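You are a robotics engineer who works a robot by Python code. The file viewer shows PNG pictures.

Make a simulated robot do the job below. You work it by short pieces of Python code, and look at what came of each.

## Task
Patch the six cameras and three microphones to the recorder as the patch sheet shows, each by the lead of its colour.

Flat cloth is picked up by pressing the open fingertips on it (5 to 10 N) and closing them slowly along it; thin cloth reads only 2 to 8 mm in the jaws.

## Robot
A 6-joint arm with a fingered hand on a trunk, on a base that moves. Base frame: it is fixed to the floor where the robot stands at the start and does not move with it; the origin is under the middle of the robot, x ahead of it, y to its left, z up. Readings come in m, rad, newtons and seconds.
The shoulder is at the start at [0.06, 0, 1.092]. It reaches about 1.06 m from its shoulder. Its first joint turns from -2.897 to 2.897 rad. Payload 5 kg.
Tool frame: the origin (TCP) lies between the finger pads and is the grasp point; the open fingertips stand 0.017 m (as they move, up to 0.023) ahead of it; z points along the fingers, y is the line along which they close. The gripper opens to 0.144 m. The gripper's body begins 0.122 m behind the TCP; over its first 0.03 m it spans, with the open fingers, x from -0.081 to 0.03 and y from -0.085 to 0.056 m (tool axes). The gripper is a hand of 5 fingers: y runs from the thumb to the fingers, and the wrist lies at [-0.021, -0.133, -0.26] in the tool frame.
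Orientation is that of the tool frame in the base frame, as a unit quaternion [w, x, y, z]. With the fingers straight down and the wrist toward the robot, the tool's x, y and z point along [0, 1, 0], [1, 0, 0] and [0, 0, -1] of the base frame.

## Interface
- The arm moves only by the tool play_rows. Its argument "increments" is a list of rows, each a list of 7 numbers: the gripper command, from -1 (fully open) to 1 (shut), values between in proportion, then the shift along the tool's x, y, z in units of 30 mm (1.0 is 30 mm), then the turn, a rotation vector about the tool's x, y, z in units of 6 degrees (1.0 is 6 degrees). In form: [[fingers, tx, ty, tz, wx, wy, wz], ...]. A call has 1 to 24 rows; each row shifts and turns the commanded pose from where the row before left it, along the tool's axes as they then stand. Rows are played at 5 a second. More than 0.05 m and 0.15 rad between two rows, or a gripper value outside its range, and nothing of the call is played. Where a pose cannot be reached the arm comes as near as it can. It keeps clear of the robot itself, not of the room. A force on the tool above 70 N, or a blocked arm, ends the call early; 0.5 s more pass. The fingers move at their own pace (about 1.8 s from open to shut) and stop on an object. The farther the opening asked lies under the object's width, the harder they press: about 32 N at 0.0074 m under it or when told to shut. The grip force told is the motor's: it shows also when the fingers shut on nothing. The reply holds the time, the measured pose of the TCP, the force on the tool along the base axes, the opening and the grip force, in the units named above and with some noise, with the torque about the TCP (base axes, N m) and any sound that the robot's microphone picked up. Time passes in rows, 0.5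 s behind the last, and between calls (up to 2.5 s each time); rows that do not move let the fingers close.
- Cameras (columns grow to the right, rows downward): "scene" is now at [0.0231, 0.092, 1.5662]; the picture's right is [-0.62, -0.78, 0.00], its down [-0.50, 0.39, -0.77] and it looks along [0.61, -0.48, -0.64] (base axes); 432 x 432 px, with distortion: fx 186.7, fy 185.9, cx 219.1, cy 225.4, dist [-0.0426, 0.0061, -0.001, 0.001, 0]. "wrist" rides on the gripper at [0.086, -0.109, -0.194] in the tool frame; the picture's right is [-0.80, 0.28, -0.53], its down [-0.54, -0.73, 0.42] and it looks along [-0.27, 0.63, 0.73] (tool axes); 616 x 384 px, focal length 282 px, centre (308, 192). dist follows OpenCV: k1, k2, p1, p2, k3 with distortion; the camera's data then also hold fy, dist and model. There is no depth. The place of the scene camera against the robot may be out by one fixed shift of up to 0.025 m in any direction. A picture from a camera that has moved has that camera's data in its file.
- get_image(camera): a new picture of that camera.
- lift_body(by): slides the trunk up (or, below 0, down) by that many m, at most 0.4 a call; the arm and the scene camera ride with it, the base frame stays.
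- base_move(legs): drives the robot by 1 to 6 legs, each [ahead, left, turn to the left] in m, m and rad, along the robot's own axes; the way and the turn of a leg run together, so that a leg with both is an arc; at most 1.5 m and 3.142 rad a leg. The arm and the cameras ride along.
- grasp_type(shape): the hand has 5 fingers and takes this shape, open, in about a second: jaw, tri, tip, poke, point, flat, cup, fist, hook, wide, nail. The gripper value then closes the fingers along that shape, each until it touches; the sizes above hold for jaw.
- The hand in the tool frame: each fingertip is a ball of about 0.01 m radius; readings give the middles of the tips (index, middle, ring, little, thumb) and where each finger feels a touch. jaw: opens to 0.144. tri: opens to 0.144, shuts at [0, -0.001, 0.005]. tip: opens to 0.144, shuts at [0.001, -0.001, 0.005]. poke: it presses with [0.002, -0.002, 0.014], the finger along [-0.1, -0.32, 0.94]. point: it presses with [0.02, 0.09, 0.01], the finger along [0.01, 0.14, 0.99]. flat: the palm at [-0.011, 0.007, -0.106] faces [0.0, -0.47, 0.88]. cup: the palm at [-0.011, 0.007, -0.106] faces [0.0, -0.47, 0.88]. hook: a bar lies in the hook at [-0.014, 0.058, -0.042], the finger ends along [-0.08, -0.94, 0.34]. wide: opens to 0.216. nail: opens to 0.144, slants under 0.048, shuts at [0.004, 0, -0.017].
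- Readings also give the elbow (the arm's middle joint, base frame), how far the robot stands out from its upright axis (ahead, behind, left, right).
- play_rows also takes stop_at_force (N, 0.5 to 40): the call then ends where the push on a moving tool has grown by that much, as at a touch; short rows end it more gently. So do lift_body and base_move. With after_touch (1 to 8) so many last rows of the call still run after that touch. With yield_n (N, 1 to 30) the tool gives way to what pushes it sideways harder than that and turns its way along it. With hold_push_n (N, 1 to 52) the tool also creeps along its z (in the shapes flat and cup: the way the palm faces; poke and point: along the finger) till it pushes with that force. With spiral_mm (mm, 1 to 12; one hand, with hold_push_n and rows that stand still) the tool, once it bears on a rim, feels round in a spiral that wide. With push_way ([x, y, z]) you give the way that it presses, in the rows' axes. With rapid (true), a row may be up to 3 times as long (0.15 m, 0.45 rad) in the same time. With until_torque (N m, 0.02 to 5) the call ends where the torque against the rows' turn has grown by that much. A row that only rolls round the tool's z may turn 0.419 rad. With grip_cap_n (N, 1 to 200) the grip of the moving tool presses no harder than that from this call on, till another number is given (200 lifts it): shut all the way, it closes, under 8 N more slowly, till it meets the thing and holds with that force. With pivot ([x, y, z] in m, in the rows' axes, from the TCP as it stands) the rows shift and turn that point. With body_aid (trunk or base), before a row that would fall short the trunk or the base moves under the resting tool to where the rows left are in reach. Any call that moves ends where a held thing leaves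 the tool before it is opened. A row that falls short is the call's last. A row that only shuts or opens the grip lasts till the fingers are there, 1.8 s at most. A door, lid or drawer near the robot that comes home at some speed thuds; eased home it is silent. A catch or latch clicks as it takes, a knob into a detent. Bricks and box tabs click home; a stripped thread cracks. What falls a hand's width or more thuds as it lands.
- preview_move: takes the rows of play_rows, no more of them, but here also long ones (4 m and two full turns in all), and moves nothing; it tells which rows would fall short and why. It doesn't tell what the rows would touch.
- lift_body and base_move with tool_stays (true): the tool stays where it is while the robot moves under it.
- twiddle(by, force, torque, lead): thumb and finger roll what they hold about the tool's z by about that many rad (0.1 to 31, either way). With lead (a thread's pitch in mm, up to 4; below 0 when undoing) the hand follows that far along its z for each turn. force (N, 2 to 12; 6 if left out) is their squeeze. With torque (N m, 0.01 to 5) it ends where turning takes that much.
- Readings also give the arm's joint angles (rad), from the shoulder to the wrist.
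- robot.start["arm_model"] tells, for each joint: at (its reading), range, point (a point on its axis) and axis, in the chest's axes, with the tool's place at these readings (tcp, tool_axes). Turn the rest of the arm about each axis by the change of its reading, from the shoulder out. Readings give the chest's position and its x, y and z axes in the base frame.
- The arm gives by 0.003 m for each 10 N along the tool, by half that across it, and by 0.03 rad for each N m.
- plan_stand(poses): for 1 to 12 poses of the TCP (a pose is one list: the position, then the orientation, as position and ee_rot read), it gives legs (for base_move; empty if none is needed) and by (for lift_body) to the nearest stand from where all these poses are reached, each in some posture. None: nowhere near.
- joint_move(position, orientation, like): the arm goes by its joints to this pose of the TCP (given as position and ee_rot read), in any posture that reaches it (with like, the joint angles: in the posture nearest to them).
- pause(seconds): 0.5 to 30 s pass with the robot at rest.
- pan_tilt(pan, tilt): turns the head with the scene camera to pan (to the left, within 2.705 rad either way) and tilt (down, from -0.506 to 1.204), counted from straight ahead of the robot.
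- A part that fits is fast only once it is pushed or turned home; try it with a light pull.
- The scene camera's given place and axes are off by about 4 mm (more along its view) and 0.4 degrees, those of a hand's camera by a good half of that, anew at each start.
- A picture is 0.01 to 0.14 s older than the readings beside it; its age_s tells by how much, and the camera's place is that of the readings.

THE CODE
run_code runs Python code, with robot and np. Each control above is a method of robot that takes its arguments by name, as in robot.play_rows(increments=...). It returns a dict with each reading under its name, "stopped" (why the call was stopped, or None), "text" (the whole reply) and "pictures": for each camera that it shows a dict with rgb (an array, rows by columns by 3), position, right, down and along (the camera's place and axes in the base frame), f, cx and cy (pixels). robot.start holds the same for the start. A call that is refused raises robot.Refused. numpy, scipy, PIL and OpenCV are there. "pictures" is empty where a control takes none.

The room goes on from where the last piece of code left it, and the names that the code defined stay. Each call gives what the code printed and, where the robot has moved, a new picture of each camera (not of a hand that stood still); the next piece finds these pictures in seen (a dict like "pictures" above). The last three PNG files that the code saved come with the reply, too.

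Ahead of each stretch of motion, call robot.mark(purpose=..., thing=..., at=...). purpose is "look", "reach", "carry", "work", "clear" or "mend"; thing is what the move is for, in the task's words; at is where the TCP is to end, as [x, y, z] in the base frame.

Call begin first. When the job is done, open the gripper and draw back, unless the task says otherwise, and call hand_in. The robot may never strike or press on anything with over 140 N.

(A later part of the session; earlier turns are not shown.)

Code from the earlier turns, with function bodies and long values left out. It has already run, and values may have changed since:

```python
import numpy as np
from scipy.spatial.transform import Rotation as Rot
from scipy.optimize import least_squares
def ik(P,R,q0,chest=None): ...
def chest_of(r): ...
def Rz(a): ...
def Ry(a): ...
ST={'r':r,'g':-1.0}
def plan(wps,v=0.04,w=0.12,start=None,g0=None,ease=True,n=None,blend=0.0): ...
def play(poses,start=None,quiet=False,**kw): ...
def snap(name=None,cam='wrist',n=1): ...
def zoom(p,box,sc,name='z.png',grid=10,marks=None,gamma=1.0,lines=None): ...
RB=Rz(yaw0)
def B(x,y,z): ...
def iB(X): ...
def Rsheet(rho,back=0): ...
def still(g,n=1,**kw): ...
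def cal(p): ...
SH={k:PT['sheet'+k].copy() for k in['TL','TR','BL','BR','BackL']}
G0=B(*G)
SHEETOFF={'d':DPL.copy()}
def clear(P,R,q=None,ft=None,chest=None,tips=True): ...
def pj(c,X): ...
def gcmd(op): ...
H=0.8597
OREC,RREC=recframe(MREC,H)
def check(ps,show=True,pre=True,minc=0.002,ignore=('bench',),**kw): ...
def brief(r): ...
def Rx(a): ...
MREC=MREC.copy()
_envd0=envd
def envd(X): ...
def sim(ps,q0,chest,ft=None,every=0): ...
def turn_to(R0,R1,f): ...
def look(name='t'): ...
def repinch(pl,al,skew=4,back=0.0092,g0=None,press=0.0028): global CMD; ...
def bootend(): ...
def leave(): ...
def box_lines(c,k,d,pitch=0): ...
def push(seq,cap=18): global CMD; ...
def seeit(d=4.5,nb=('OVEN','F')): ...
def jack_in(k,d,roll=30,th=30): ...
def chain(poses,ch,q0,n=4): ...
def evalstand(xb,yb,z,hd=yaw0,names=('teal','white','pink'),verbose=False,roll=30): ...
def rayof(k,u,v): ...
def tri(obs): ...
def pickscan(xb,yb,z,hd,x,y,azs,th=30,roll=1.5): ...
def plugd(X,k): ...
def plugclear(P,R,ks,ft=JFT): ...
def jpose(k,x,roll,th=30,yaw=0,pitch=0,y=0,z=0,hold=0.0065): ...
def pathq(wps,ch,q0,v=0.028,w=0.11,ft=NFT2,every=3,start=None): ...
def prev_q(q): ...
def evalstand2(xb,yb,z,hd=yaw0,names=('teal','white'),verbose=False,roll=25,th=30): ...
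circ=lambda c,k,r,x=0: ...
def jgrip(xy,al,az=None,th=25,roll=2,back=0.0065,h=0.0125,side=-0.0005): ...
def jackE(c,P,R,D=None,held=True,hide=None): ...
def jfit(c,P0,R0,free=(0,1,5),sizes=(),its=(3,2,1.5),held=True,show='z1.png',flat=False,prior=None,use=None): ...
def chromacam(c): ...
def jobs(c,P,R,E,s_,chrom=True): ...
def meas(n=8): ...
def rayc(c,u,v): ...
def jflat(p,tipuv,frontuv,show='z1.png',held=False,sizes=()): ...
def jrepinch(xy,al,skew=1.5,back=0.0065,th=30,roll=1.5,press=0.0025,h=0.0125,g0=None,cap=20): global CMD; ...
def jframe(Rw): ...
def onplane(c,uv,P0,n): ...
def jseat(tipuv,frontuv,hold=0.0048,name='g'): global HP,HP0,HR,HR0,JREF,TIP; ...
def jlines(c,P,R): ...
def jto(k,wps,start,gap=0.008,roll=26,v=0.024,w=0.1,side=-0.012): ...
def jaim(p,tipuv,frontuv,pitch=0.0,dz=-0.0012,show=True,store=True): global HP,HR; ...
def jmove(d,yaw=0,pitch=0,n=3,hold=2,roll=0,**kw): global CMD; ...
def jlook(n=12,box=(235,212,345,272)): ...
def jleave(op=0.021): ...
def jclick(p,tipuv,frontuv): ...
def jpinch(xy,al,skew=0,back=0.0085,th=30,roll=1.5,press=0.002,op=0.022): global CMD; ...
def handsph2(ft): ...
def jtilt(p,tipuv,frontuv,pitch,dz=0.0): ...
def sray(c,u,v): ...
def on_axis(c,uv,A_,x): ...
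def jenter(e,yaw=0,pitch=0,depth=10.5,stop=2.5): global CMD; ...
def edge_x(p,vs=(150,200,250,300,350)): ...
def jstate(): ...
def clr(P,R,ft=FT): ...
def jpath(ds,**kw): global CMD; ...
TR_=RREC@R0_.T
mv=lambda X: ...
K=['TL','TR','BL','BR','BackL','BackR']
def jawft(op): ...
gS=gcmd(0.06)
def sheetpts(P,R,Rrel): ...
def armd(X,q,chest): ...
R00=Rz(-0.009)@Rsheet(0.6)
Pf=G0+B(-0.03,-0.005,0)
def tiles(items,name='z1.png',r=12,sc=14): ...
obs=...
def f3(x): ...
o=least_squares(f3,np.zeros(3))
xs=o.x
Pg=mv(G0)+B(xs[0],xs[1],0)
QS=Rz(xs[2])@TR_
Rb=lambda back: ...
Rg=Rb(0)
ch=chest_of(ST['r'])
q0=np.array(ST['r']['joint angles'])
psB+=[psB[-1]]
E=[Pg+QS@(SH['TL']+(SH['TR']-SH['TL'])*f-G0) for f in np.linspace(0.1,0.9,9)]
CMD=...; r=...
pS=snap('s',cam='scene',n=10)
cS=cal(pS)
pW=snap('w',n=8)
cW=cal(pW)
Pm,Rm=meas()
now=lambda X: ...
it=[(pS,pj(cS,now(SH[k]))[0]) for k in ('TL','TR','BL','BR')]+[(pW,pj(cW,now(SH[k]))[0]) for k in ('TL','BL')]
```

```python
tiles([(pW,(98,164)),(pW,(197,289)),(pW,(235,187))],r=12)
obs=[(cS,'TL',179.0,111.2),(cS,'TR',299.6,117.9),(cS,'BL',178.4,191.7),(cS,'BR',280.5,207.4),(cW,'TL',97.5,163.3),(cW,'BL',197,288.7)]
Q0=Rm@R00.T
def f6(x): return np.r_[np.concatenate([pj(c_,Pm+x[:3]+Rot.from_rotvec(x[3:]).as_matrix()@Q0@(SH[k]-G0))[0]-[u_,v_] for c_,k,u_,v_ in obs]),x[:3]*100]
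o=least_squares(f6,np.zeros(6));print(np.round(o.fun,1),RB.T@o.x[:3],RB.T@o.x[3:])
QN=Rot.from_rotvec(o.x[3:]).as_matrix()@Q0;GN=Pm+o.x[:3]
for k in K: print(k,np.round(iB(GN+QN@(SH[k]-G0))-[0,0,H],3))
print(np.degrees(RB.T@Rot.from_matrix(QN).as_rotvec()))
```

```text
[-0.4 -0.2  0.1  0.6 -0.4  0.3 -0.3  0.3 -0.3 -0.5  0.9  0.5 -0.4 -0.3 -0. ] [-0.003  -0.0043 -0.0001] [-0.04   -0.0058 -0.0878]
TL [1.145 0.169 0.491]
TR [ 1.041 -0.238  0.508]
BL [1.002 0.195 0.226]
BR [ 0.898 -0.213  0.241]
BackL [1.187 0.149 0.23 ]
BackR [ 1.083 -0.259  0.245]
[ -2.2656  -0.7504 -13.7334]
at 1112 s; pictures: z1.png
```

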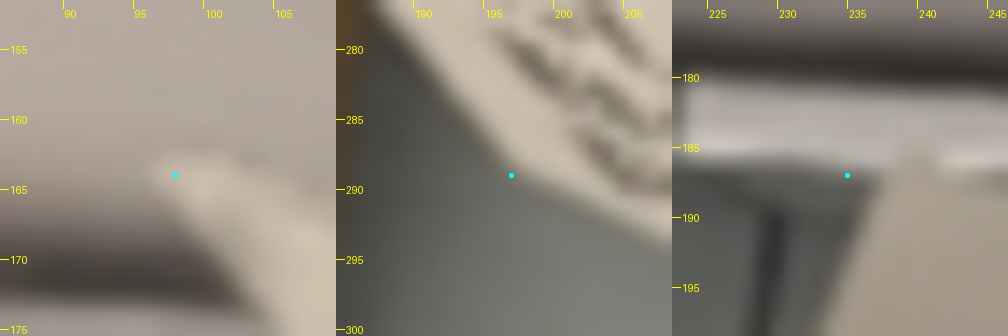

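```python
def tool_for(Gt,Qt):
    D=Qt@QN.T;return Gt-D@(GN-Pm),D@Rm
Gt=G0+B(-0.03,-0.005,0);Qt=RB@Rx(0.008)@RB.T
ch=chest_of(ST['r']);q0=np.array(ST['r']['joint angles'])
w1=tool_for(Gt+B(0.14,0.13,0.238),Rz(-0.1));w2=tool_for(Gt+B(0.0,0.01,0.228),Qt);w3=tool_for(Gt+[0,0,0.16],Qt)
CMD=(Pm,Rm)
psC=plan([(*w1,1),(*w2,1),(*w3,1)],v=0.024,w=0.04,start=CMD,g0=1,blend=1.0);psC+=[psC[-1]]
Rrel=QN.T@Rm;q=q0.copy();o_=[]
for P_,R_,g_ in psC:
    q,e=ik(P_,R_,q,ch);X=sheetpts(P_+R_@Rm.T@(GN-Pm),R_,Rrel);E=envd(X)
    o_.append((round(armd(X,q,ch),2),round(E['rec'].min(),3),round(E['panel'].min(),2),round(min(plugd(X,k)[0].min() for k in ('PAN','BOOM','CLIP','TOP','OVEN')),3)))
print([tuple(float(a) for a in x) for x in o_[::2]])
SHEETOFF['d']=None
if check(psC,ft=jawft(0.003)):
    r=play(psC,start=CMD);CMD=psC[-1][:2]
    pS=snap('s',cam='scene',n=10);cS=cal(pS);pW=snap('w',n=8);cW=cal(pW);P2,R2=meas()
    now=lambda X:P2+R2@Rm.T@(GN-Pm+QN@(X-G0))
    it=[(pS,pj(cS,now(SH[k]))[0]) for k in ('TL','TR','BL','BR')]+[(pW,pj(cW,now(SH[k]))[0]) for k in ('TL','BL')]
    print([np.round(u_,1) for _,u_ in it]);tiles(it,r=14)
```

```text
[(0.15, 0.031, 0.16, 0.096), (0.15, 0.033, 0.13, 0.097), (0.15, 0.037, 0.11, 0.099), (0.15, 0.04, 0.1, 0.1), (0.15, 0.043, 0.1, 0.101), (0.15, 0.041, 0.11, 0.101), (0.15, 0.04, 0.15, 0.097), (0.15, 0.054, 0.19, 0.099), (0.14, 0.075, 0.23, 0.098), (0.15, 0.079, 0.26, 0.07), (0.15, 0.078, 0.27, 0.052)]
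22 rows; ikerr 0.0 max dq 0.08 end q [ 0.73  0.04  1.71 -0.16  2.   -1.15] {}
t:1117.2 | position:[0.6621, -0.4976, 1.2617] | ft_force:[0.1, -0.7, -3.1] | ft_torque:[-0.06, -0.09, -0.01] | opening:0.0003 | finger_force:31.7 | joint angles:[0.733, 0.045, 0.0, 1.707, -0.169, 2.012, -1.159] | stopped:  | ['touch: [[0.0117, -0.001, 0.0064], [-0.015, -0.001, 0.0052], [-0.0388, -0.0021, 0.0024], -, [0.0011, -0.0039, 0.004]]']
[array([254. , 186.9]), array([404.5, 190.2]), array([246.2, 278.5]), array([370. , 279.2]), array([ 97.2, 162.8]), array([197.9, 289.1])]
at 1117 s; pictures: scene, wrist, z1.png
```

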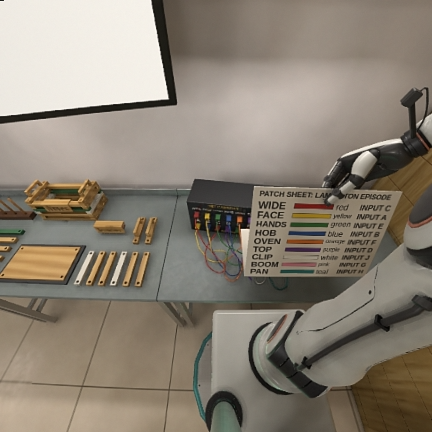

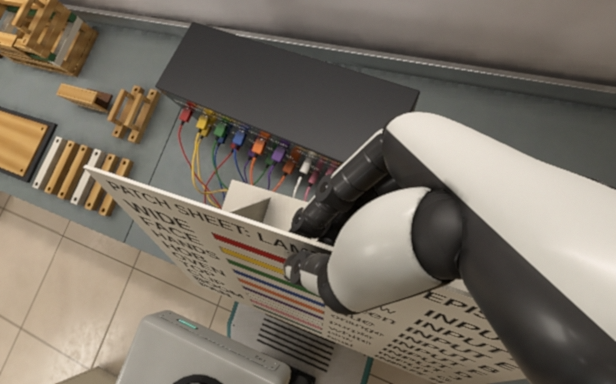

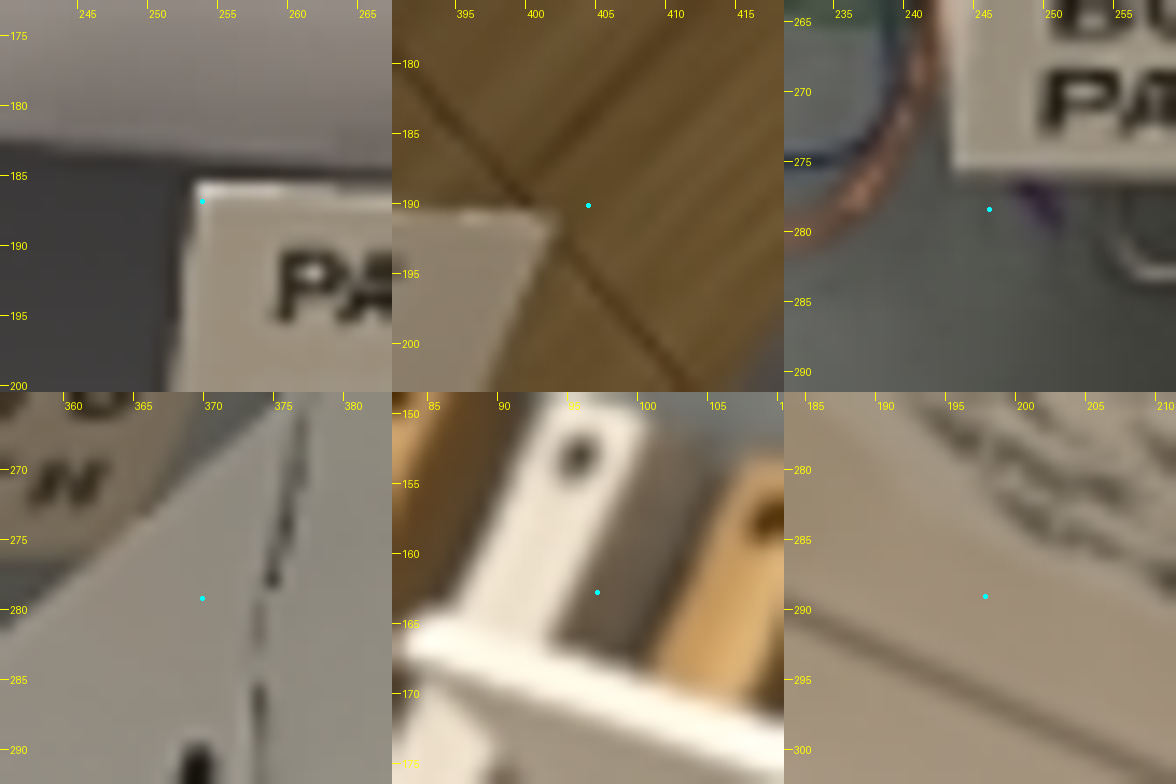

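```python
tiles([(pW,(83,166)),(pW,(232,180)),(pS,(240,229))],r=12)
obs=[(cS,'TL',253.3,185.5),(cS,'TR',402.4,190.7),(cS,'BL',243.6,275.8),(cW,'TL',82.8,166.2),(cW,'BackL',231.5,179.5)]
Q0=R2@Rm.T@QN;Gm=P2+R2@Rm.T@(GN-Pm)
def f6(x): return np.r_[np.concatenate([pj(c_,Gm+x[:3]+Rot.from_rotvec(x[3:]).as_matrix()@Q0@(SH[k]-G0))[0]-[u_,v_] for c_,k,u_,v_ in obs]),x[:3]*100]
o=least_squares(f6,np.zeros(6));print(np.round(o.fun,1),RB.T@o.x[:3],RB.T@o.x[3:])
QN2=Rot.from_rotvec(o.x[3:]).as_matrix()@Q0;GN2=Gm+o.x[:3]
for k in K: print(k,np.round(iB(GN2+QN2@(SH[k]-G0))-[0,0,H],3),np.round(iB(SH[k])-[0,0,H],3))
print(np.degrees(RB.T@Rot.from_matrix(QN2).as_rotvec()))
```

```text
[ 0.1  0.7  0.4 -0.2  0.2  0.3  0.2 -0.2 -0.6 -0.3 -0.1  0.4  0.2] [-0.0017  0.0039  0.0024] [ 0.0228 -0.0565  0.0152]
TL [ 0.787 -0.071  0.438] [ 0.825 -0.067  0.267]
TR [ 0.79  -0.491  0.426] [ 0.821 -0.488  0.268]
BL [ 0.652 -0.063  0.168] [ 0.675 -0.066  0.004]
BR [ 0.655 -0.484  0.153] [ 0.671 -0.488  0.004]
BackL [ 0.843 -0.062  0.179] [ 0.866 -0.067  0.004]
BackR [ 0.846 -0.483  0.164] [ 0.862 -0.489  0.004]
[ 1.9011 -3.2251  0.8609]
at 1117 s; pictures: z1.png
```

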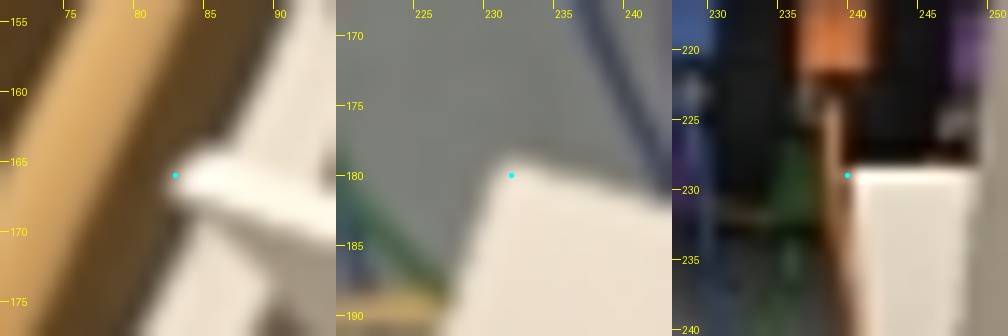

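```python
obs.append((cS,'BackL',240.4,228.3))
o=least_squares(f6,np.zeros(6));print(np.round(o.fun,1));QN2=Rot.from_rotvec(o.x[3:]).as_matrix()@Q0;GN2=Gm+o.x[:3];print(np.degrees(RB.T@Rot.from_matrix(QN2).as_rotvec()),np.round(iB(GN2)-iB(G0),4))
GN,QN,Pm,Rm=GN2,QN2,P2,R2
Gt=G0+B(-0.028,-0.004,0);Qt=RB@Rx(0.02)@Ry(-0.02)@RB.T
CMD=(Pm,Rm)
ps=plan([(*tool_for(Gt+[0,0,0.125],Qt),1),(*tool_for(Gt+[0,0,0.05],Qt),1)],v=0.016,w=0.03,start=CMD,g0=1,blend=0.5)
ps2=[(*tool_for(Gt+[0,0,h_],Qt),1) for h_ in np.arange(0.045,-0.0051,-0.005)]
if check(ps+ps2,ft=jawft(0.003)):
    r=play(ps,start=CMD);CMD=ps[-1][:2]
    print('F',r['ft_force'])
    if r['ft_force'][2]<-1.0:
        r=play(ps2,start=CMD,stop_at_force=3);CMD=meas() if r['stopped'] else ps2[-1][:2]
    P3,R3=meas();print('grip point off its old place',np.round(iB(P3+R3@Rm.T@(GN-Pm))-iB(G0),4))
    pS=snap('s',cam='scene',n=10);zoom(pS,(180,170,400,320),5,'z1.png',gamma=0.8)
```

```text
[ 0.2  0.6  0.5 -0.2  0.3  0.2  0.2 -0.2 -0.5 -0.4 -0.4  0.3 -0.1  0.4  0.3]
[ 1.9005 -3.2625  0.8573] [-0.0335 -0.003   0.1639]
20 rows; ikerr 0.0 max dq 0.04 end q [ 0.71  0.19  1.95  0.04  1.53 -1.08] {'rec': (0.058, 19)}
t:1119.4 | position:[0.6669, -0.5022, 1.1474] | ft_force:[-0.6, -0.4, -1.2] | ft_torque:[0.04, -0.12, 0.02] | opening:0.0003 | finger_force:32.6 | joint angles:[0.717, 0.14, 0.0, 1.88, -0.026, 1.688, -1.087] | stopped:  | ['touch: [[0.0049, -0.0009, 0.006], [-0.016, -0.0023, 0.0068], [-0.0379, -0.0033, 0.0005], -, [-0.0007, -0.0043, 0.0028]]']
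F [-0.6, -0.4, -1.2]
t:1121.8 | position:[0.6681, -0.5019, 1.1097] | ft_force:[-0.9, -0.2, -0.8] | ft_torque:[0.06, -0.14, 0.0] | opening:0.0003 | finger_force:31.8 | joint angles:[0.714, 0.176, 0.0, 1.929, 0.021, 1.578, -1.079] | stopped: stopped in row 9: the force on the tool changed by as much as was aske | ['touch: [[0.0038, -0.0016, 0.0062], [-0.0155, -0.0017, 0.0056], [-0.0394, -0.003, 0.0014], -, [-0.0008, -0.0036, 0.003]]']
grip point off its old place [-0.0262 -0.0051  0.0112]
at 1122 s; pictures: scene, wrist, z1.png
```

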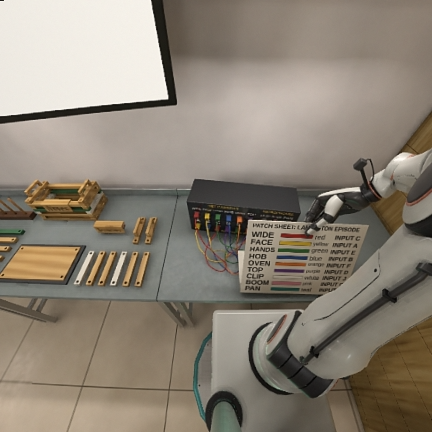

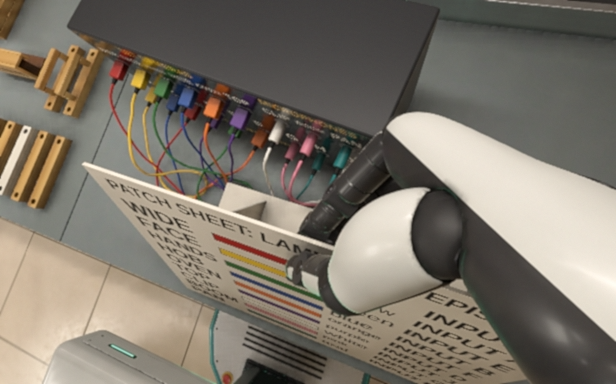

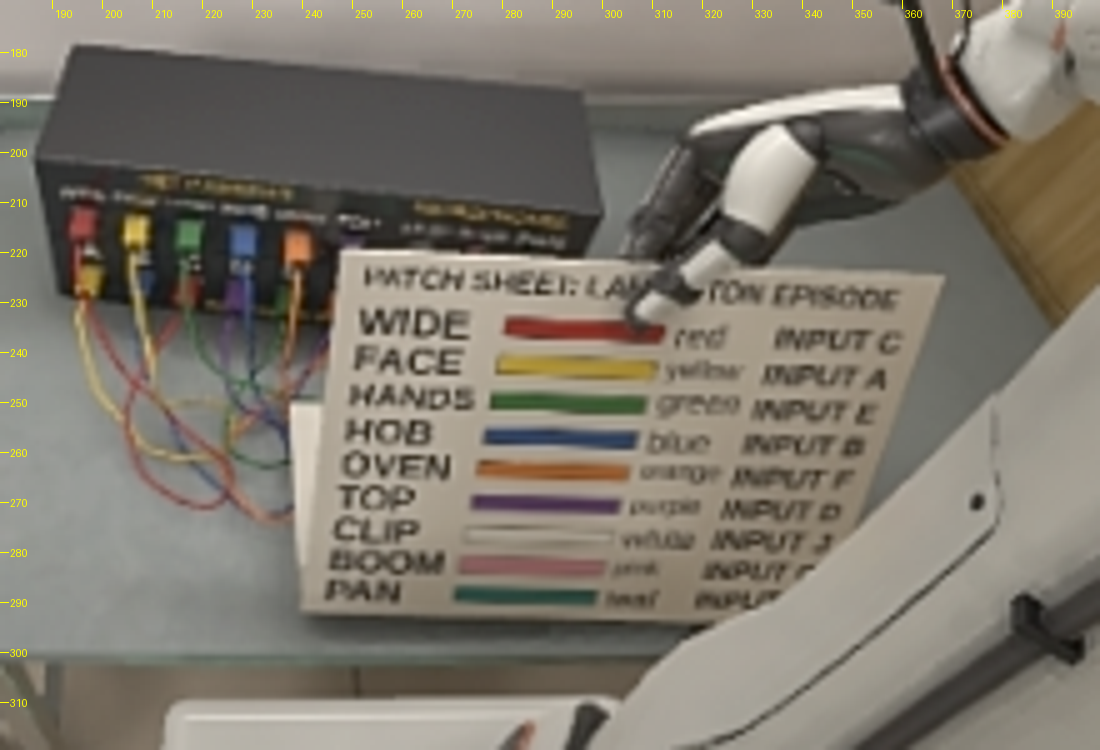

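```python
P,R=CMD
ps=[(P-[0,0,0.0012],R,1),(P-[0,0,0.0022],R,1),(P-[0,0,0.0022],R,1),(P-[0,0,0.0022],R,1)]
r=play(ps,start=CMD);CMD=ps[-1][:2];Fm=r.get('mean force',r['ft_force']);print(Fm)
if Fm[2]>-1.2:
    robot.mark(purpose='clear',thing='the patch sheet',at=B(0.88,-0.2,1.2).tolist())
    P,R=CMD
    ps=[(P,R,gcmd(0.012)),(P,R,gcmd(0.028)),(P,R,gcmd(0.044)),(P-R[:,2]*0.004,R,gcmd(0.06))]
    Rr=RREC@np.array([[0,1,0],[1,0,0],[0,0,-1.]])
    ps+=plan([(P-R[:,2]*0.04+[0,0,0.005],R,gcmd(0.07)),(P+B(0.03,-0.03,0.085),turn_to(R,Rr,0.2),gcmd(0.1)),(B(0.9,-0.2,1.2),turn_to(R,Rr,0.55),-1)],v=0.028,w=0.1,start=ps[-1][:2],g0=ps[-1][2],blend=0.8)
    SHEETOFF['d']=np.array([-0.026,-0.005,0.009])
    envd=_envd0
    print([(round(clear(P_,R_,ft=jawft(0.072*(1-g_)))['sheet']*1000)) for P_,R_,g_ in ps])
    q=sim(ps[4:],ST['r']['joint angles'],chest_of(ST['r']),ft=jawft(0.07))
    r=play(ps,start=CMD);CMD=ps[-1][:2]
    pS=snap('s',cam='scene',n=10);zoom(pS,(180,170,400,320),5,'z1.png',gamma=0.8)
```

```text
t:1122.7 | position:[0.6663, -0.5015, 1.1069] | ft_force:[-1.3, -0.7, -0.1] | mean force:[-1.21, -1.09, 0.09] | ft_torque:[0.07, -0.13, 0.01] | opening:0.0003 | finger_force:31.7 | joint angles:[0.714, 0.178, 0.0, 1.93, 0.021, 1.576, -1.079] | stopped:  | ['touch: [[0.0036, -0.0009, 0.0058], [-0.0155, -0.0022, 0.0068], [-0.0397, -0.0029, -0.0003], -, [-0.0011, -0.0042, 0.0028]]']
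[-1.21, -1.09, 0.09]
[-1, 7, 15, 23, 24, 29, 39, 53, 73, 72, 71, 72, 74, 74]
10 rows err 0.0 dq 0.1 margin [2.14 1.39 0.64 2.82 1.18 1.92] end [ 0.33 -0.08  1.89  0.02  1.19 -0.59] {'sheet': (0.028, 0)}
t:1127.4 | position:[0.7997, -0.4572, 1.2011] | ft_force:[0.0, 1.9, -0.3] | ft_torque:[-0.03, 0.02, 0.0] | opening:0.1412 | finger_force:0.1 | joint angles:[0.332, -0.077, 0.0, 1.892, 0.014, 1.201, -0.586] | stopped:  | []
at 1127 s; pictures: scene, wrist, z1.png
```

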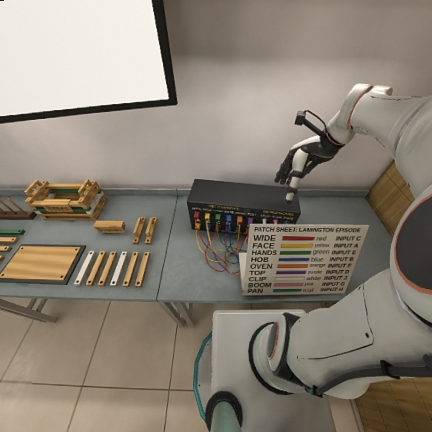

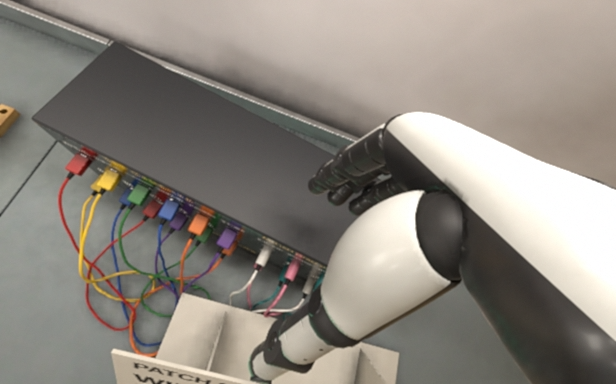

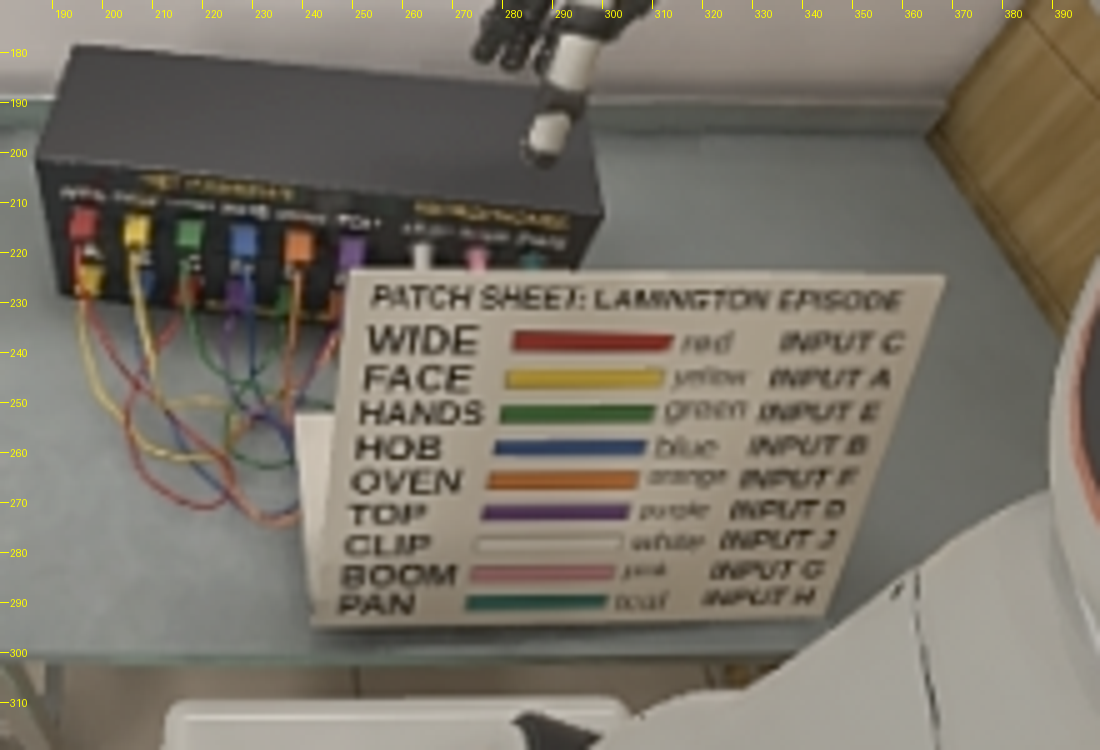

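```python
cS=cal(pS);pW=snap('w',n=8);cW=cal(pW)
obs=[(cS,'TL',249.3,223.2),(cS,'TR',368.8,224.4),(cS,'BL',241.8,294.6),(cS,'BR',344.3,292.6),(cS,'BackL',238.7,252.2),(cW,'TL',111.5,349),(cW,'BackL',183.5,292.5),(cW,'BackR',399,352)]
tiles([(pS if c_ is cS else pW,(u_,v_)) for c_,k,u_,v_ in obs],r=10,sc=14)
def fitS(obs):
    f=lambda x:np.concatenate([pj(c_,G0+x[:3]+Rot.from_rotvec(x[3:]).as_matrix()@(SH[k]-G0))[0]-[u_,v_] for c_,k,u_,v_ in obs])
    o=least_squares(f,np.r_[B(-0.026,-0.005,0.009),0,0,0]);print(np.round(o.fun,1),np.round(np.degrees(RB.T@o.x[3:]),1));Q=Rot.from_rotvec(o.x[3:]).as_matrix()
    for k in K: d=iB(G0+o.x[:3]+Q@(SH[k]-G0)-SH[k]);print(k,np.round(d*1000),round(np.linalg.norm(d)*1000))
fitS(obs)
cor={k:OREC+RREC@np.array(v) for k,v in dict(FL=(0,0,MREC[5]),BL=(MREC[4],0,MREC[5]),FR=(0,-MREC[3],MREC[5]),BR=(MREC[4],-MREC[3],MREC[5])).items()}
tiles([(pW,pj(cW,cor['FL'])[0]),(pW,pj(cW,cor['BL'])[0]),(pS,pj(cS,cor['FL'])[0]),(pS,pj(cS,cor['BL'])[0]),(pS,pj(cS,cor['FR'])[0])],name='z2.png',r=10,sc=14)
```

```text
[-0.3  0.8  0.6  0.   0.7  0.   0.  -0.1 -0.3 -0.1  0.2 -0.1 -0.9 -0.4  0.2  0.1] [ 2.1 -0.8  1.9]
TL [-41. -11.  14.] 44
TR [-26. -11.  -1.] 28
BL [-37.  -7.  12.] 39
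BR [-23.  -6.  -3.] 24
BackL [-37.  -0.  15.] 40
BackR [-23.   0.  -0.] 23
at 1127 s; pictures: z1.png, z2.png
```

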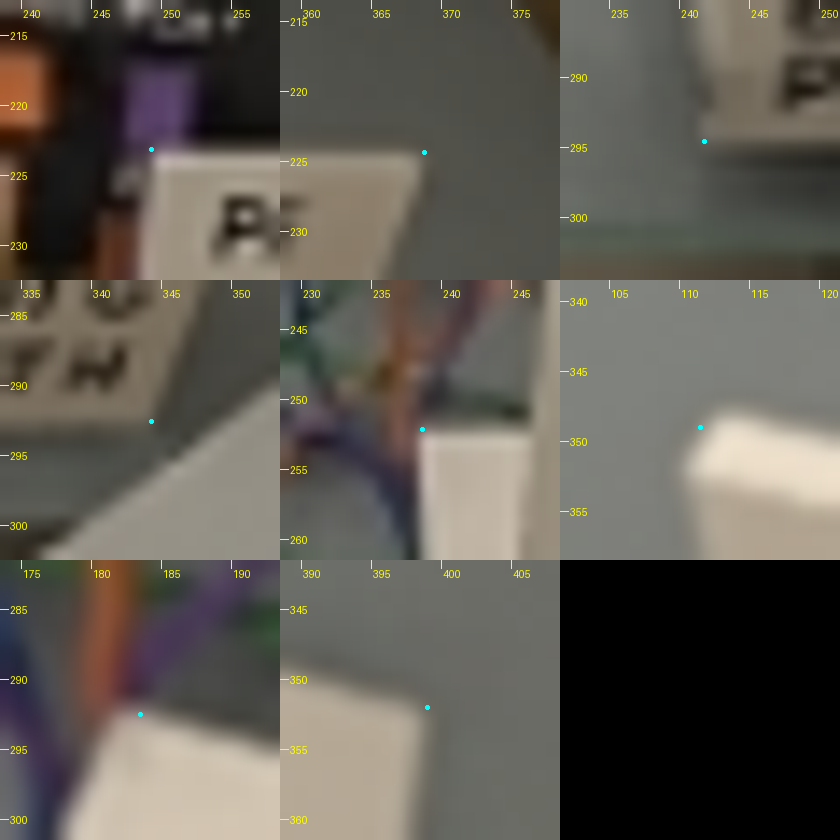

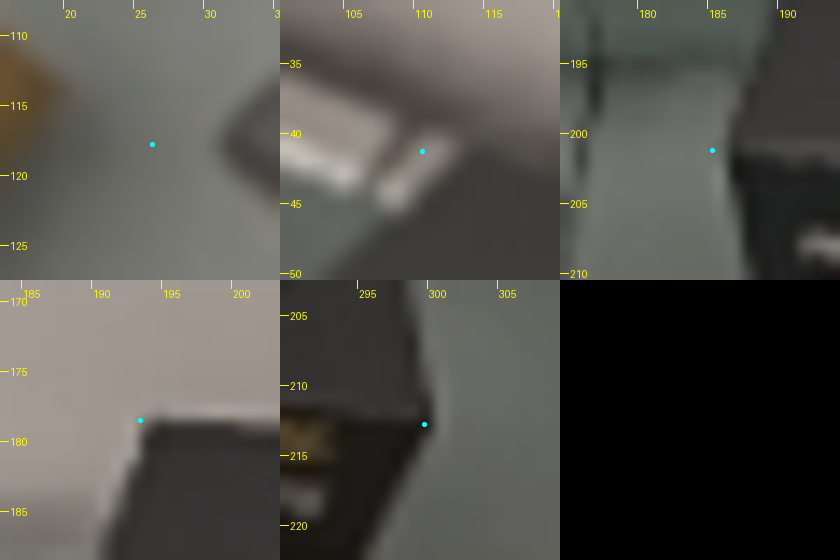

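```python
P,R=meas();wft=[[0.009,0.125,-0.022],[-0.016,0.125,-0.022],[-0.039,0.125,-0.028],[-0.061,0.11,-0.048],[0,-0.12,-0.022]]
SHEETOFF['d']=np.array([-0.036,-0.008,0.012])
print({k:round(v,3) for k,v in clear(P,R,ft=wft).items() if v<0.15})
Rr=RREC@np.array([[0,1,0],[1,0,0],[0,0,-1.]]);Pr=OREC+RREC@np.array([MREC[4]/2,-0.065,MREC[5]-0.02])
robot.mark(purpose='mend',thing='the recorder, pushed back while plugging: pull its left end forward again',at=Pr.tolist())
r=robot.grasp_type(shape='wide');ST['r']=r;ST['g']=-1;brief(r);print(r['fingertips'])
ch=chest_of(r);q0=np.array(r['joint angles']);CMD=meas()
gW=1-2*0.19/0.216
ps=plan([(Pr+RREC@np.array([-0.03,-0.07,0.09]),turn_to(CMD[1],Rr,0.8),gW),(Pr+[0,0,0.055],Rr,gW)],v=0.033,w=0.09,start=CMD,g0=-1,blend=1.0);ps+=[ps[-1]]
q=sim(ps,q0,ch,ft=wft,every=2);print(check(ps,ft=wft))
```

```text
{'rec': 0.117, 'sheet': 0.103}
t:1128.3 | position:[0.7997, -0.4574, 1.2011] | ft_force:[1.3, 0.1, -0.1] | ft_torque:[-0.01, 0.0, -0.04] | opening:0.2154 | finger_force:0.1 | joint angles:[0.333, -0.079, 0.0, 1.894, 0.017, 1.197, -0.588] | stopped:  | []
[[0.0076, 0.1168, -0.024], [-0.0161, 0.1172, -0.0227], [-0.039, 0.1142, -0.0249], [-0.0634, 0.1071, -0.0491], [-0.0002, -0.1181, -0.0216]]
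13 rows err 0.0 dq 0.16 margin [2.41 1.38 0.61 2.07 1.67 2.19] end [-0.45  0.31  1.73 -0.8   0.73  0.81] {'panel': (0.037, 12)}
[[ 0.33 -0.08  1.89  0.02  1.2  -0.59]
 [ 0.22 -0.08  1.93 -0.01  1.07 -0.43]
 [ 0.04 -0.06  1.95 -0.1   0.9  -0.17]
 [-0.13 -0.    1.94 -0.26  0.78  0.13]
 [-0.28  0.09  1.89 -0.49  0.73  0.45]
 [-0.4   0.23  1.8  -0.69  0.72  0.7 ]
 [-0.45  0.31  1.73 -0.8   0.73  0.81]]
13 rows; ikerr 0.0 max dq 0.16 end q [-0.45  0.31  1.73 -0.8   0.73  0.81] {'wall': (0.049, 12), 'panel': (0.037, 12)}
True
at 1128 s; pictures: scene, wrist
```

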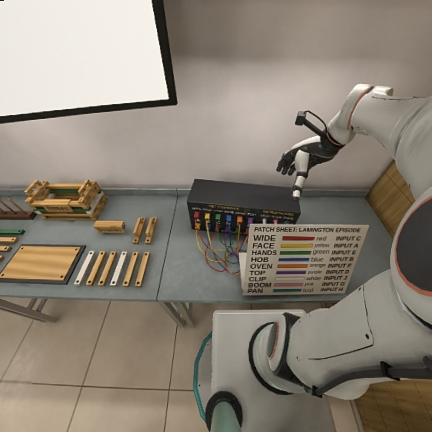

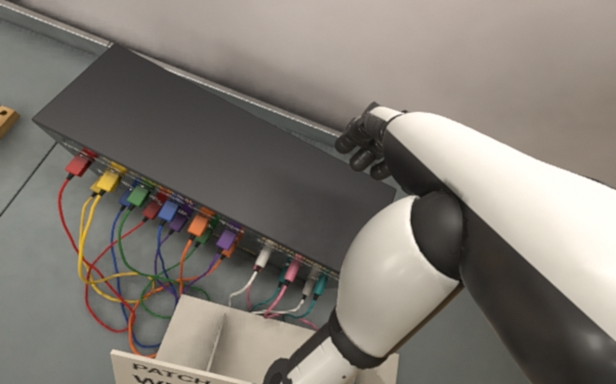

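```python
Pr=OREC+RREC@np.array([MREC[4]/2,-0.10,MREC[5]-0.02])
ps=plan([(Pr+RREC@np.array([-0.03,-0.06,0.08]),turn_to(CMD[1],Rr,0.8),gW),(Pr+[0,0,0.045],Rr,gW)],v=0.033,w=0.09,start=CMD,g0=-1,blend=1.0);ps+=[ps[-1]]
q=sim(ps,q0,ch,ft=wft)
if check(ps,ft=wft):
    r=play(ps,start=CMD);CMD=ps[-1][:2];print(r['fingertips'])
    pW=snap('w',n=8);cW=cal(pW)
    Ls=[pj(cW,np.array([cor[a]+(cor[b]-cor[a])*f for f in np.linspace(0,1,12)])) for a,b in (('FL','FR'),('FL','BL'),('BL','BR'))]
    zoom(pW,(0,0,616,384),2,'z1.png',grid=50,lines=Ls,gamma=0.8)
```

```text
12 rows err 0.0 dq 0.17 margin [2.47 1.38 0.6  2.09 1.67 2.2 ] end [-0.39  0.28  1.81 -0.78  0.66  0.8 ] {}
12 rows; ikerr 0.0 max dq 0.17 end q [-0.39  0.28  1.81 -0.78  0.66  0.8 ] {'wall': (0.053, 10), 'rec': (0.052, 11)}
t:1131.8 | position:[1.0082, -0.2551, 1.0847] | ft_force:[0.6, 0.3, -0.3] | ft_torque:[-0.02, 0.02, 0.02] | opening:0.1895 | finger_force:0.1 | joint angles:[-0.393, 0.272, 0.0, 1.806, -0.771, 0.663, 0.794] | stopped:  | []
[[0.0091, 0.1041, -0.0118], [-0.0162, 0.1054, -0.0106], [-0.0388, 0.1062, -0.0165], [-0.0615, 0.101, -0.0433], [-0.0017, -0.1064, -0.0106]]
at 1132 s; pictures: scene, wrist, z1.png
```

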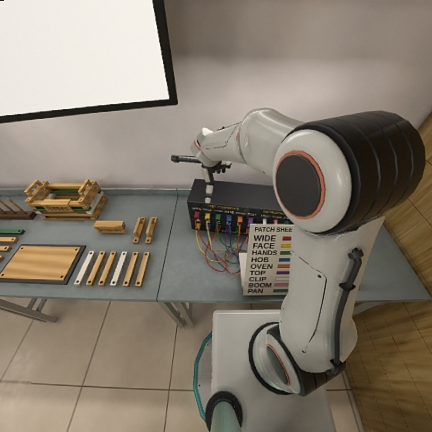

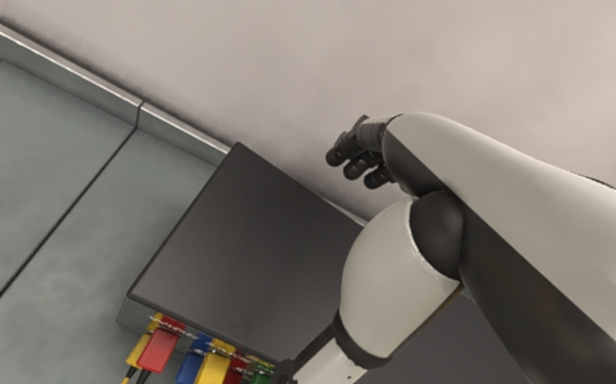

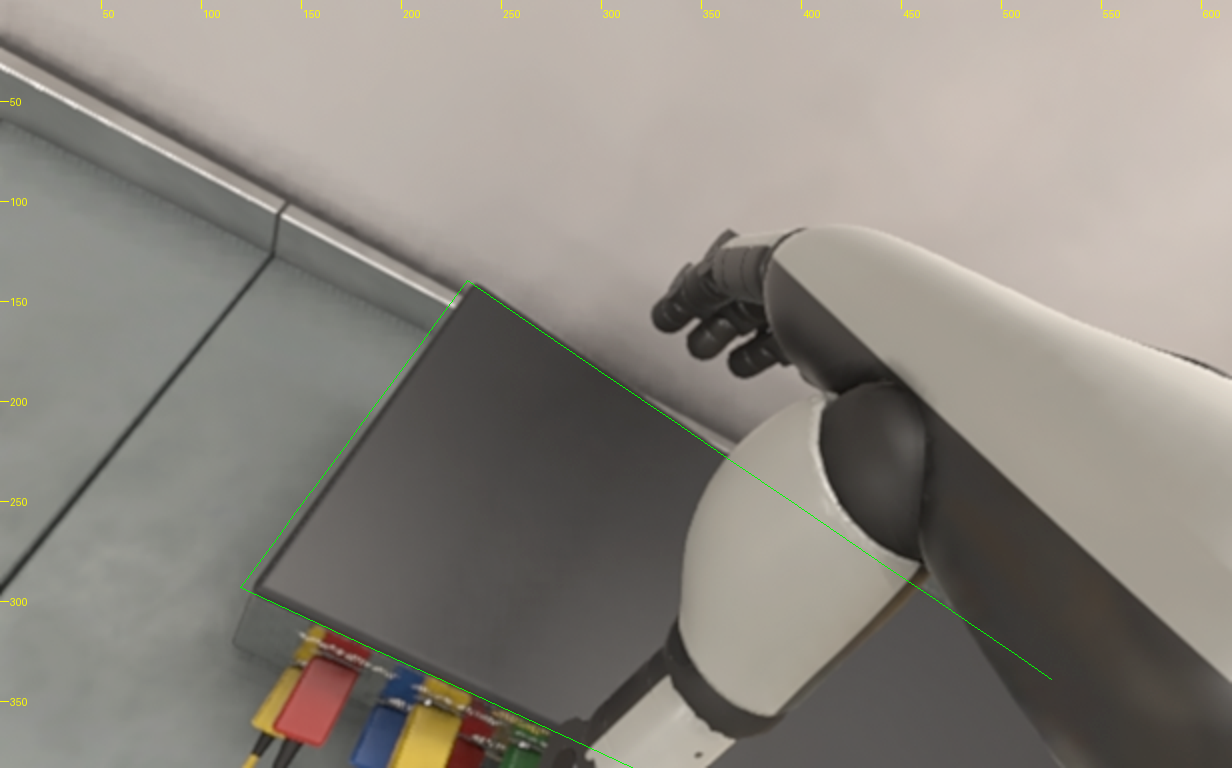

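```python
ps=[(Pr+[0,0,h_],Rr,gW) for h_ in (0.036,0.024,0.012,0.004,0.0)]
r=play(ps,start=CMD,stop_at_force=6);CMD=ps[-1][:2] if not r['stopped'] else meas()
if not r['stopped']:
    r=still(1-2*0.14/0.216,4,grip_cap_n=30);print(r['fingertips'],r.get('touch'),RREC.T@np.array(r['mean force']))
```

```text
t:1134.0 | position:[1.0085, -0.2545, 1.0381] | ft_force:[0.2, 0.1, 0.2] | ft_torque:[0.03, 0.03, 0.01] | opening:0.1895 | finger_force:0.1 | joint angles:[-0.393, 0.33, 0.0, 1.85, -0.852, 0.569, 0.941] | stopped:  | []
t:1135.6 | position:[1.0131, -0.2569, 1.0423] | ft_force:[7.5, -4.9, 1.7] | mean force:[3.01, -1.52, 1.66] | ft_torque:[-0.04, -0.09, -0.02] | opening:0.1595 | finger_force:5.0 | joint angles:[-0.391, 0.326, 0.0, 1.847, -0.867, 0.562, 0.953] | stopped: stopped in row 4: the held thing left the tool; the commanded pose is  | ['touch: [[0.0098, 0.0768, -0.0159], [-0.0169, 0.0769, 0.0031], [-0.0389, 0.077, -0.0022], -, [-0.0002, -0.0827, -0.0102]]']
[[0.0092, 0.09, 0.0012], [-0.0154, 0.0868, 0.0039], [-0.039, 0.086, -0.0008], [-0.0612, 0.0779, -0.0252], [-0.0006, -0.0929, -0.0046]] [[0.0098, 0.0768, -0.0159], [-0.0169, 0.0769, 0.0031], [-0.0389, 0.077, -0.0022], None, [-0.0002, -0.0827, -0.0102]] [ 3.3703 -0.1086  1.66  ]
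at 1136 s; pictures: scene, wrist
```

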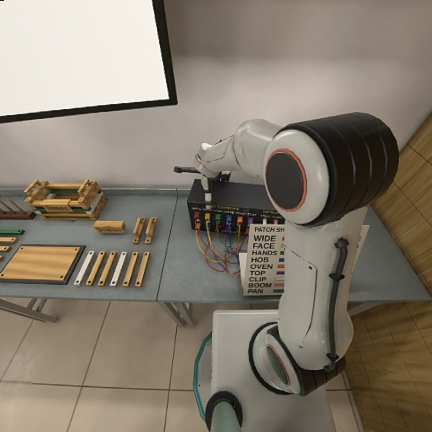

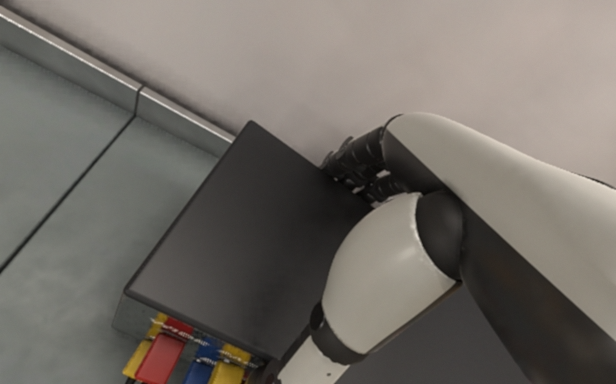

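```python
print(r['text'])
pW=snap('w',n=8);cW=cal(pW)
Ls=[pj(cW,np.array([cor[a]+(cor[b]-cor[a])*f for f in np.linspace(0,1,12)])) for a,b in (('FL','FR'),('FL','BL'),('BL','BR'))]
zoom(pW,(60,80,420,384),3,'z1.png',grid=50,lines=Ls,gamma=0.7)
P,R=meas();print(np.round(RREC.T@(P-Pr)*1000,1),np.degrees(RREC.T@Rot.from_matrix(R@Rr.T).as_rotvec()))
```

```text
t: 1135.6
position: [1.0131, -0.2569, 1.0423]
ee_rot: [0.006, 0.842, 0.539, 0.004]
ft_force: [7.5, -4.9, 1.7]
mean force: [3.01, -1.52, 1.66]
ft_torque: [-0.04, -0.09, -0.02]
opening: 0.1595
finger_force: 5.0
shape: wide
fingertips: [[0.0092, 0.09, 0.0012], [-0.0154, 0.0868, 0.0039], [-0.039, 0.086, -0.0008], [-0.0612, 0.0779, -0.0252], [-0.0006, -0.0929, -0.0046]]
touch: [[0.0098, 0.0768, -0.0159], [-0.0169, 0.0769, 0.0031], [-0.0389, 0.077, -0.0022], -, [-0.0002, -0.0827, -0.0102]]
joint angles: [-0.391, 0.326, 0.0, 1.847, -0.867, 0.562, 0.953]
elbow: [0.5198, -0.256, 1.5041]
joints allow a turn about the tool's z of: [2.094, -0.175]
trunk travel left (down, up): [-0.589, 0.001]
robot x, y, heading: [0.3122, -0.2543, -0.294]
stands out: [0.781, 0.319, 0.321, 0.319]
chest position: [0.3139, -0.2507, 1.1798]
chest axes: [[0.9569, -0.2904, -0.0017], [0.2904, 0.9569, -0.0008], [0.0019, 0.0003, 1.0]]
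head pan, tilt: [0.002, 0.901]
stops so far: 1
stopped in row 4: the held thing left the tool; the commanded pose is now the measured one
[6.  0.9 5.8] [-0.0481 -0.9202  0.0925]
at 1136 s; pictures: z1.png
```

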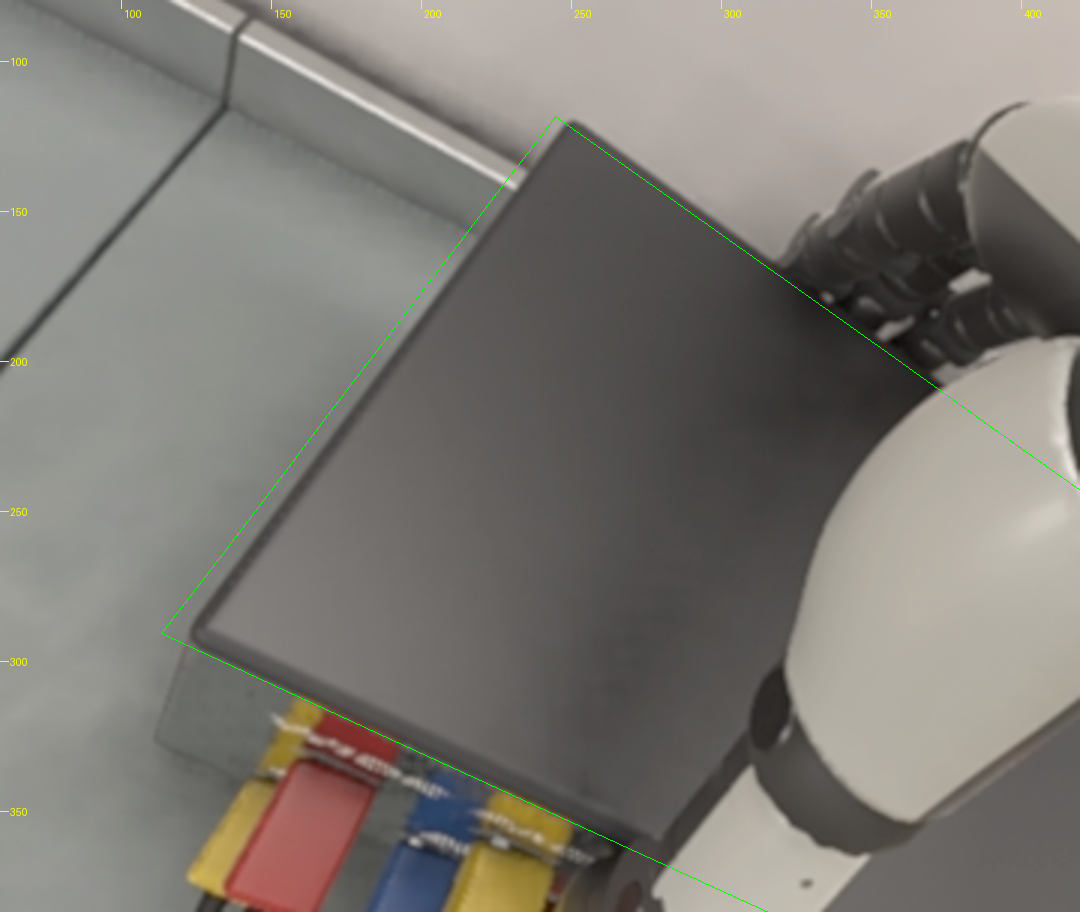

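```python
CMD=(P,R);P1=P+RREC@np.array([-0.003,0,-0.003])
gq=lambda op:1-2*op/0.216
ps=[(P+(P1-P)*0.6,R,gq(0.16)),(P1,R,gq(0.158)),(P1,R,gq(0.155)),(P1,R,gq(0.152)),(P1,R,gq(0.149)),(P1,R,gq(0.149)),(P1,R,gq(0.149))]
r=play(ps,start=CMD,grip_cap_n=30);CMD=ps[-1][:2] if not r['stopped'] else meas()
print(r['fingertips'],RREC.T@np.array(r.get('mean force',r['ft_force'])))
P,R=meas();print(np.round(RREC.T@(P-Pr)*1000,1),np.degrees(RREC.T@Rot.from_matrix(R@Rr.T).as_rotvec()))
```

```text
t:1137.6 | position:[1.0107, -0.2542, 1.0431] | ft_force:[2.7, -4.2, 6.3] | mean force:[5.4, -4.52, 5.14] | ft_torque:[0.08, -0.12, 0.03] | opening:0.1565 | finger_force:16.9 | joint angles:[-0.393, 0.325, 0.0, 1.852, -0.86, 0.56, 0.951] | stopped:  | ['touch: [[0.0091, 0.0817, -0.0169], [-0.0164, 0.0806, 0.0026], [-0.0382, 0.0803, -0.0062], -, [0.0004, -0.0793, -0.0133]]']
[[0.0075, 0.0931, -0.0007], [-0.0161, 0.0879, 0.0031], [-0.0389, 0.0877, -0.0023], [-0.0608, 0.0793, -0.0258], [-0.0001, -0.0881, -0.0005]] [ 6.8026 -1.8206  5.14  ]
[1.9 1.6 4.6] [ 0.1841 -0.6341  0.1545]
at 1138 s; pictures: scene, wrist
```

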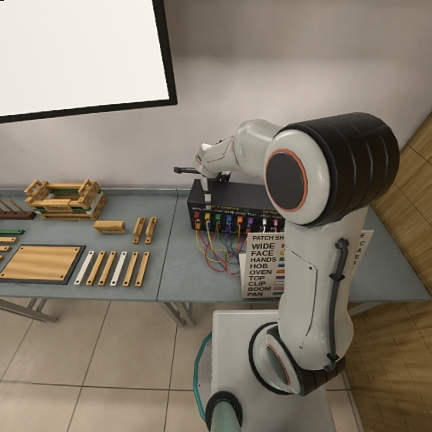

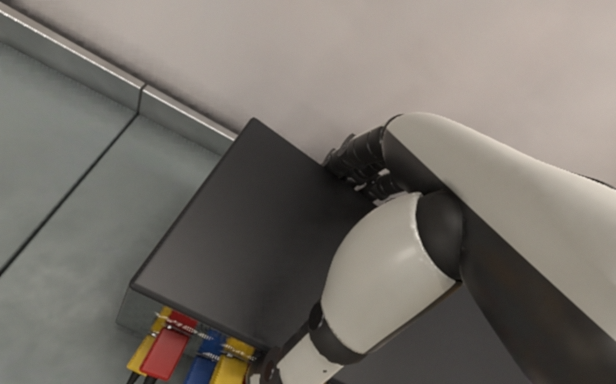

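```python
pS2=snap('s2',cam='scene',n=8);a=zoom(pS2,(180,170,400,320),5,'z1.png',gamma=0.8)
print(seen['scene'].get('age_s'));zoom(seen['scene'],(180,170,400,320),5,'z2.png',gamma=0.8)
```

```text
0.111
at 1138 s; pictures: z1.png, z2.png
```

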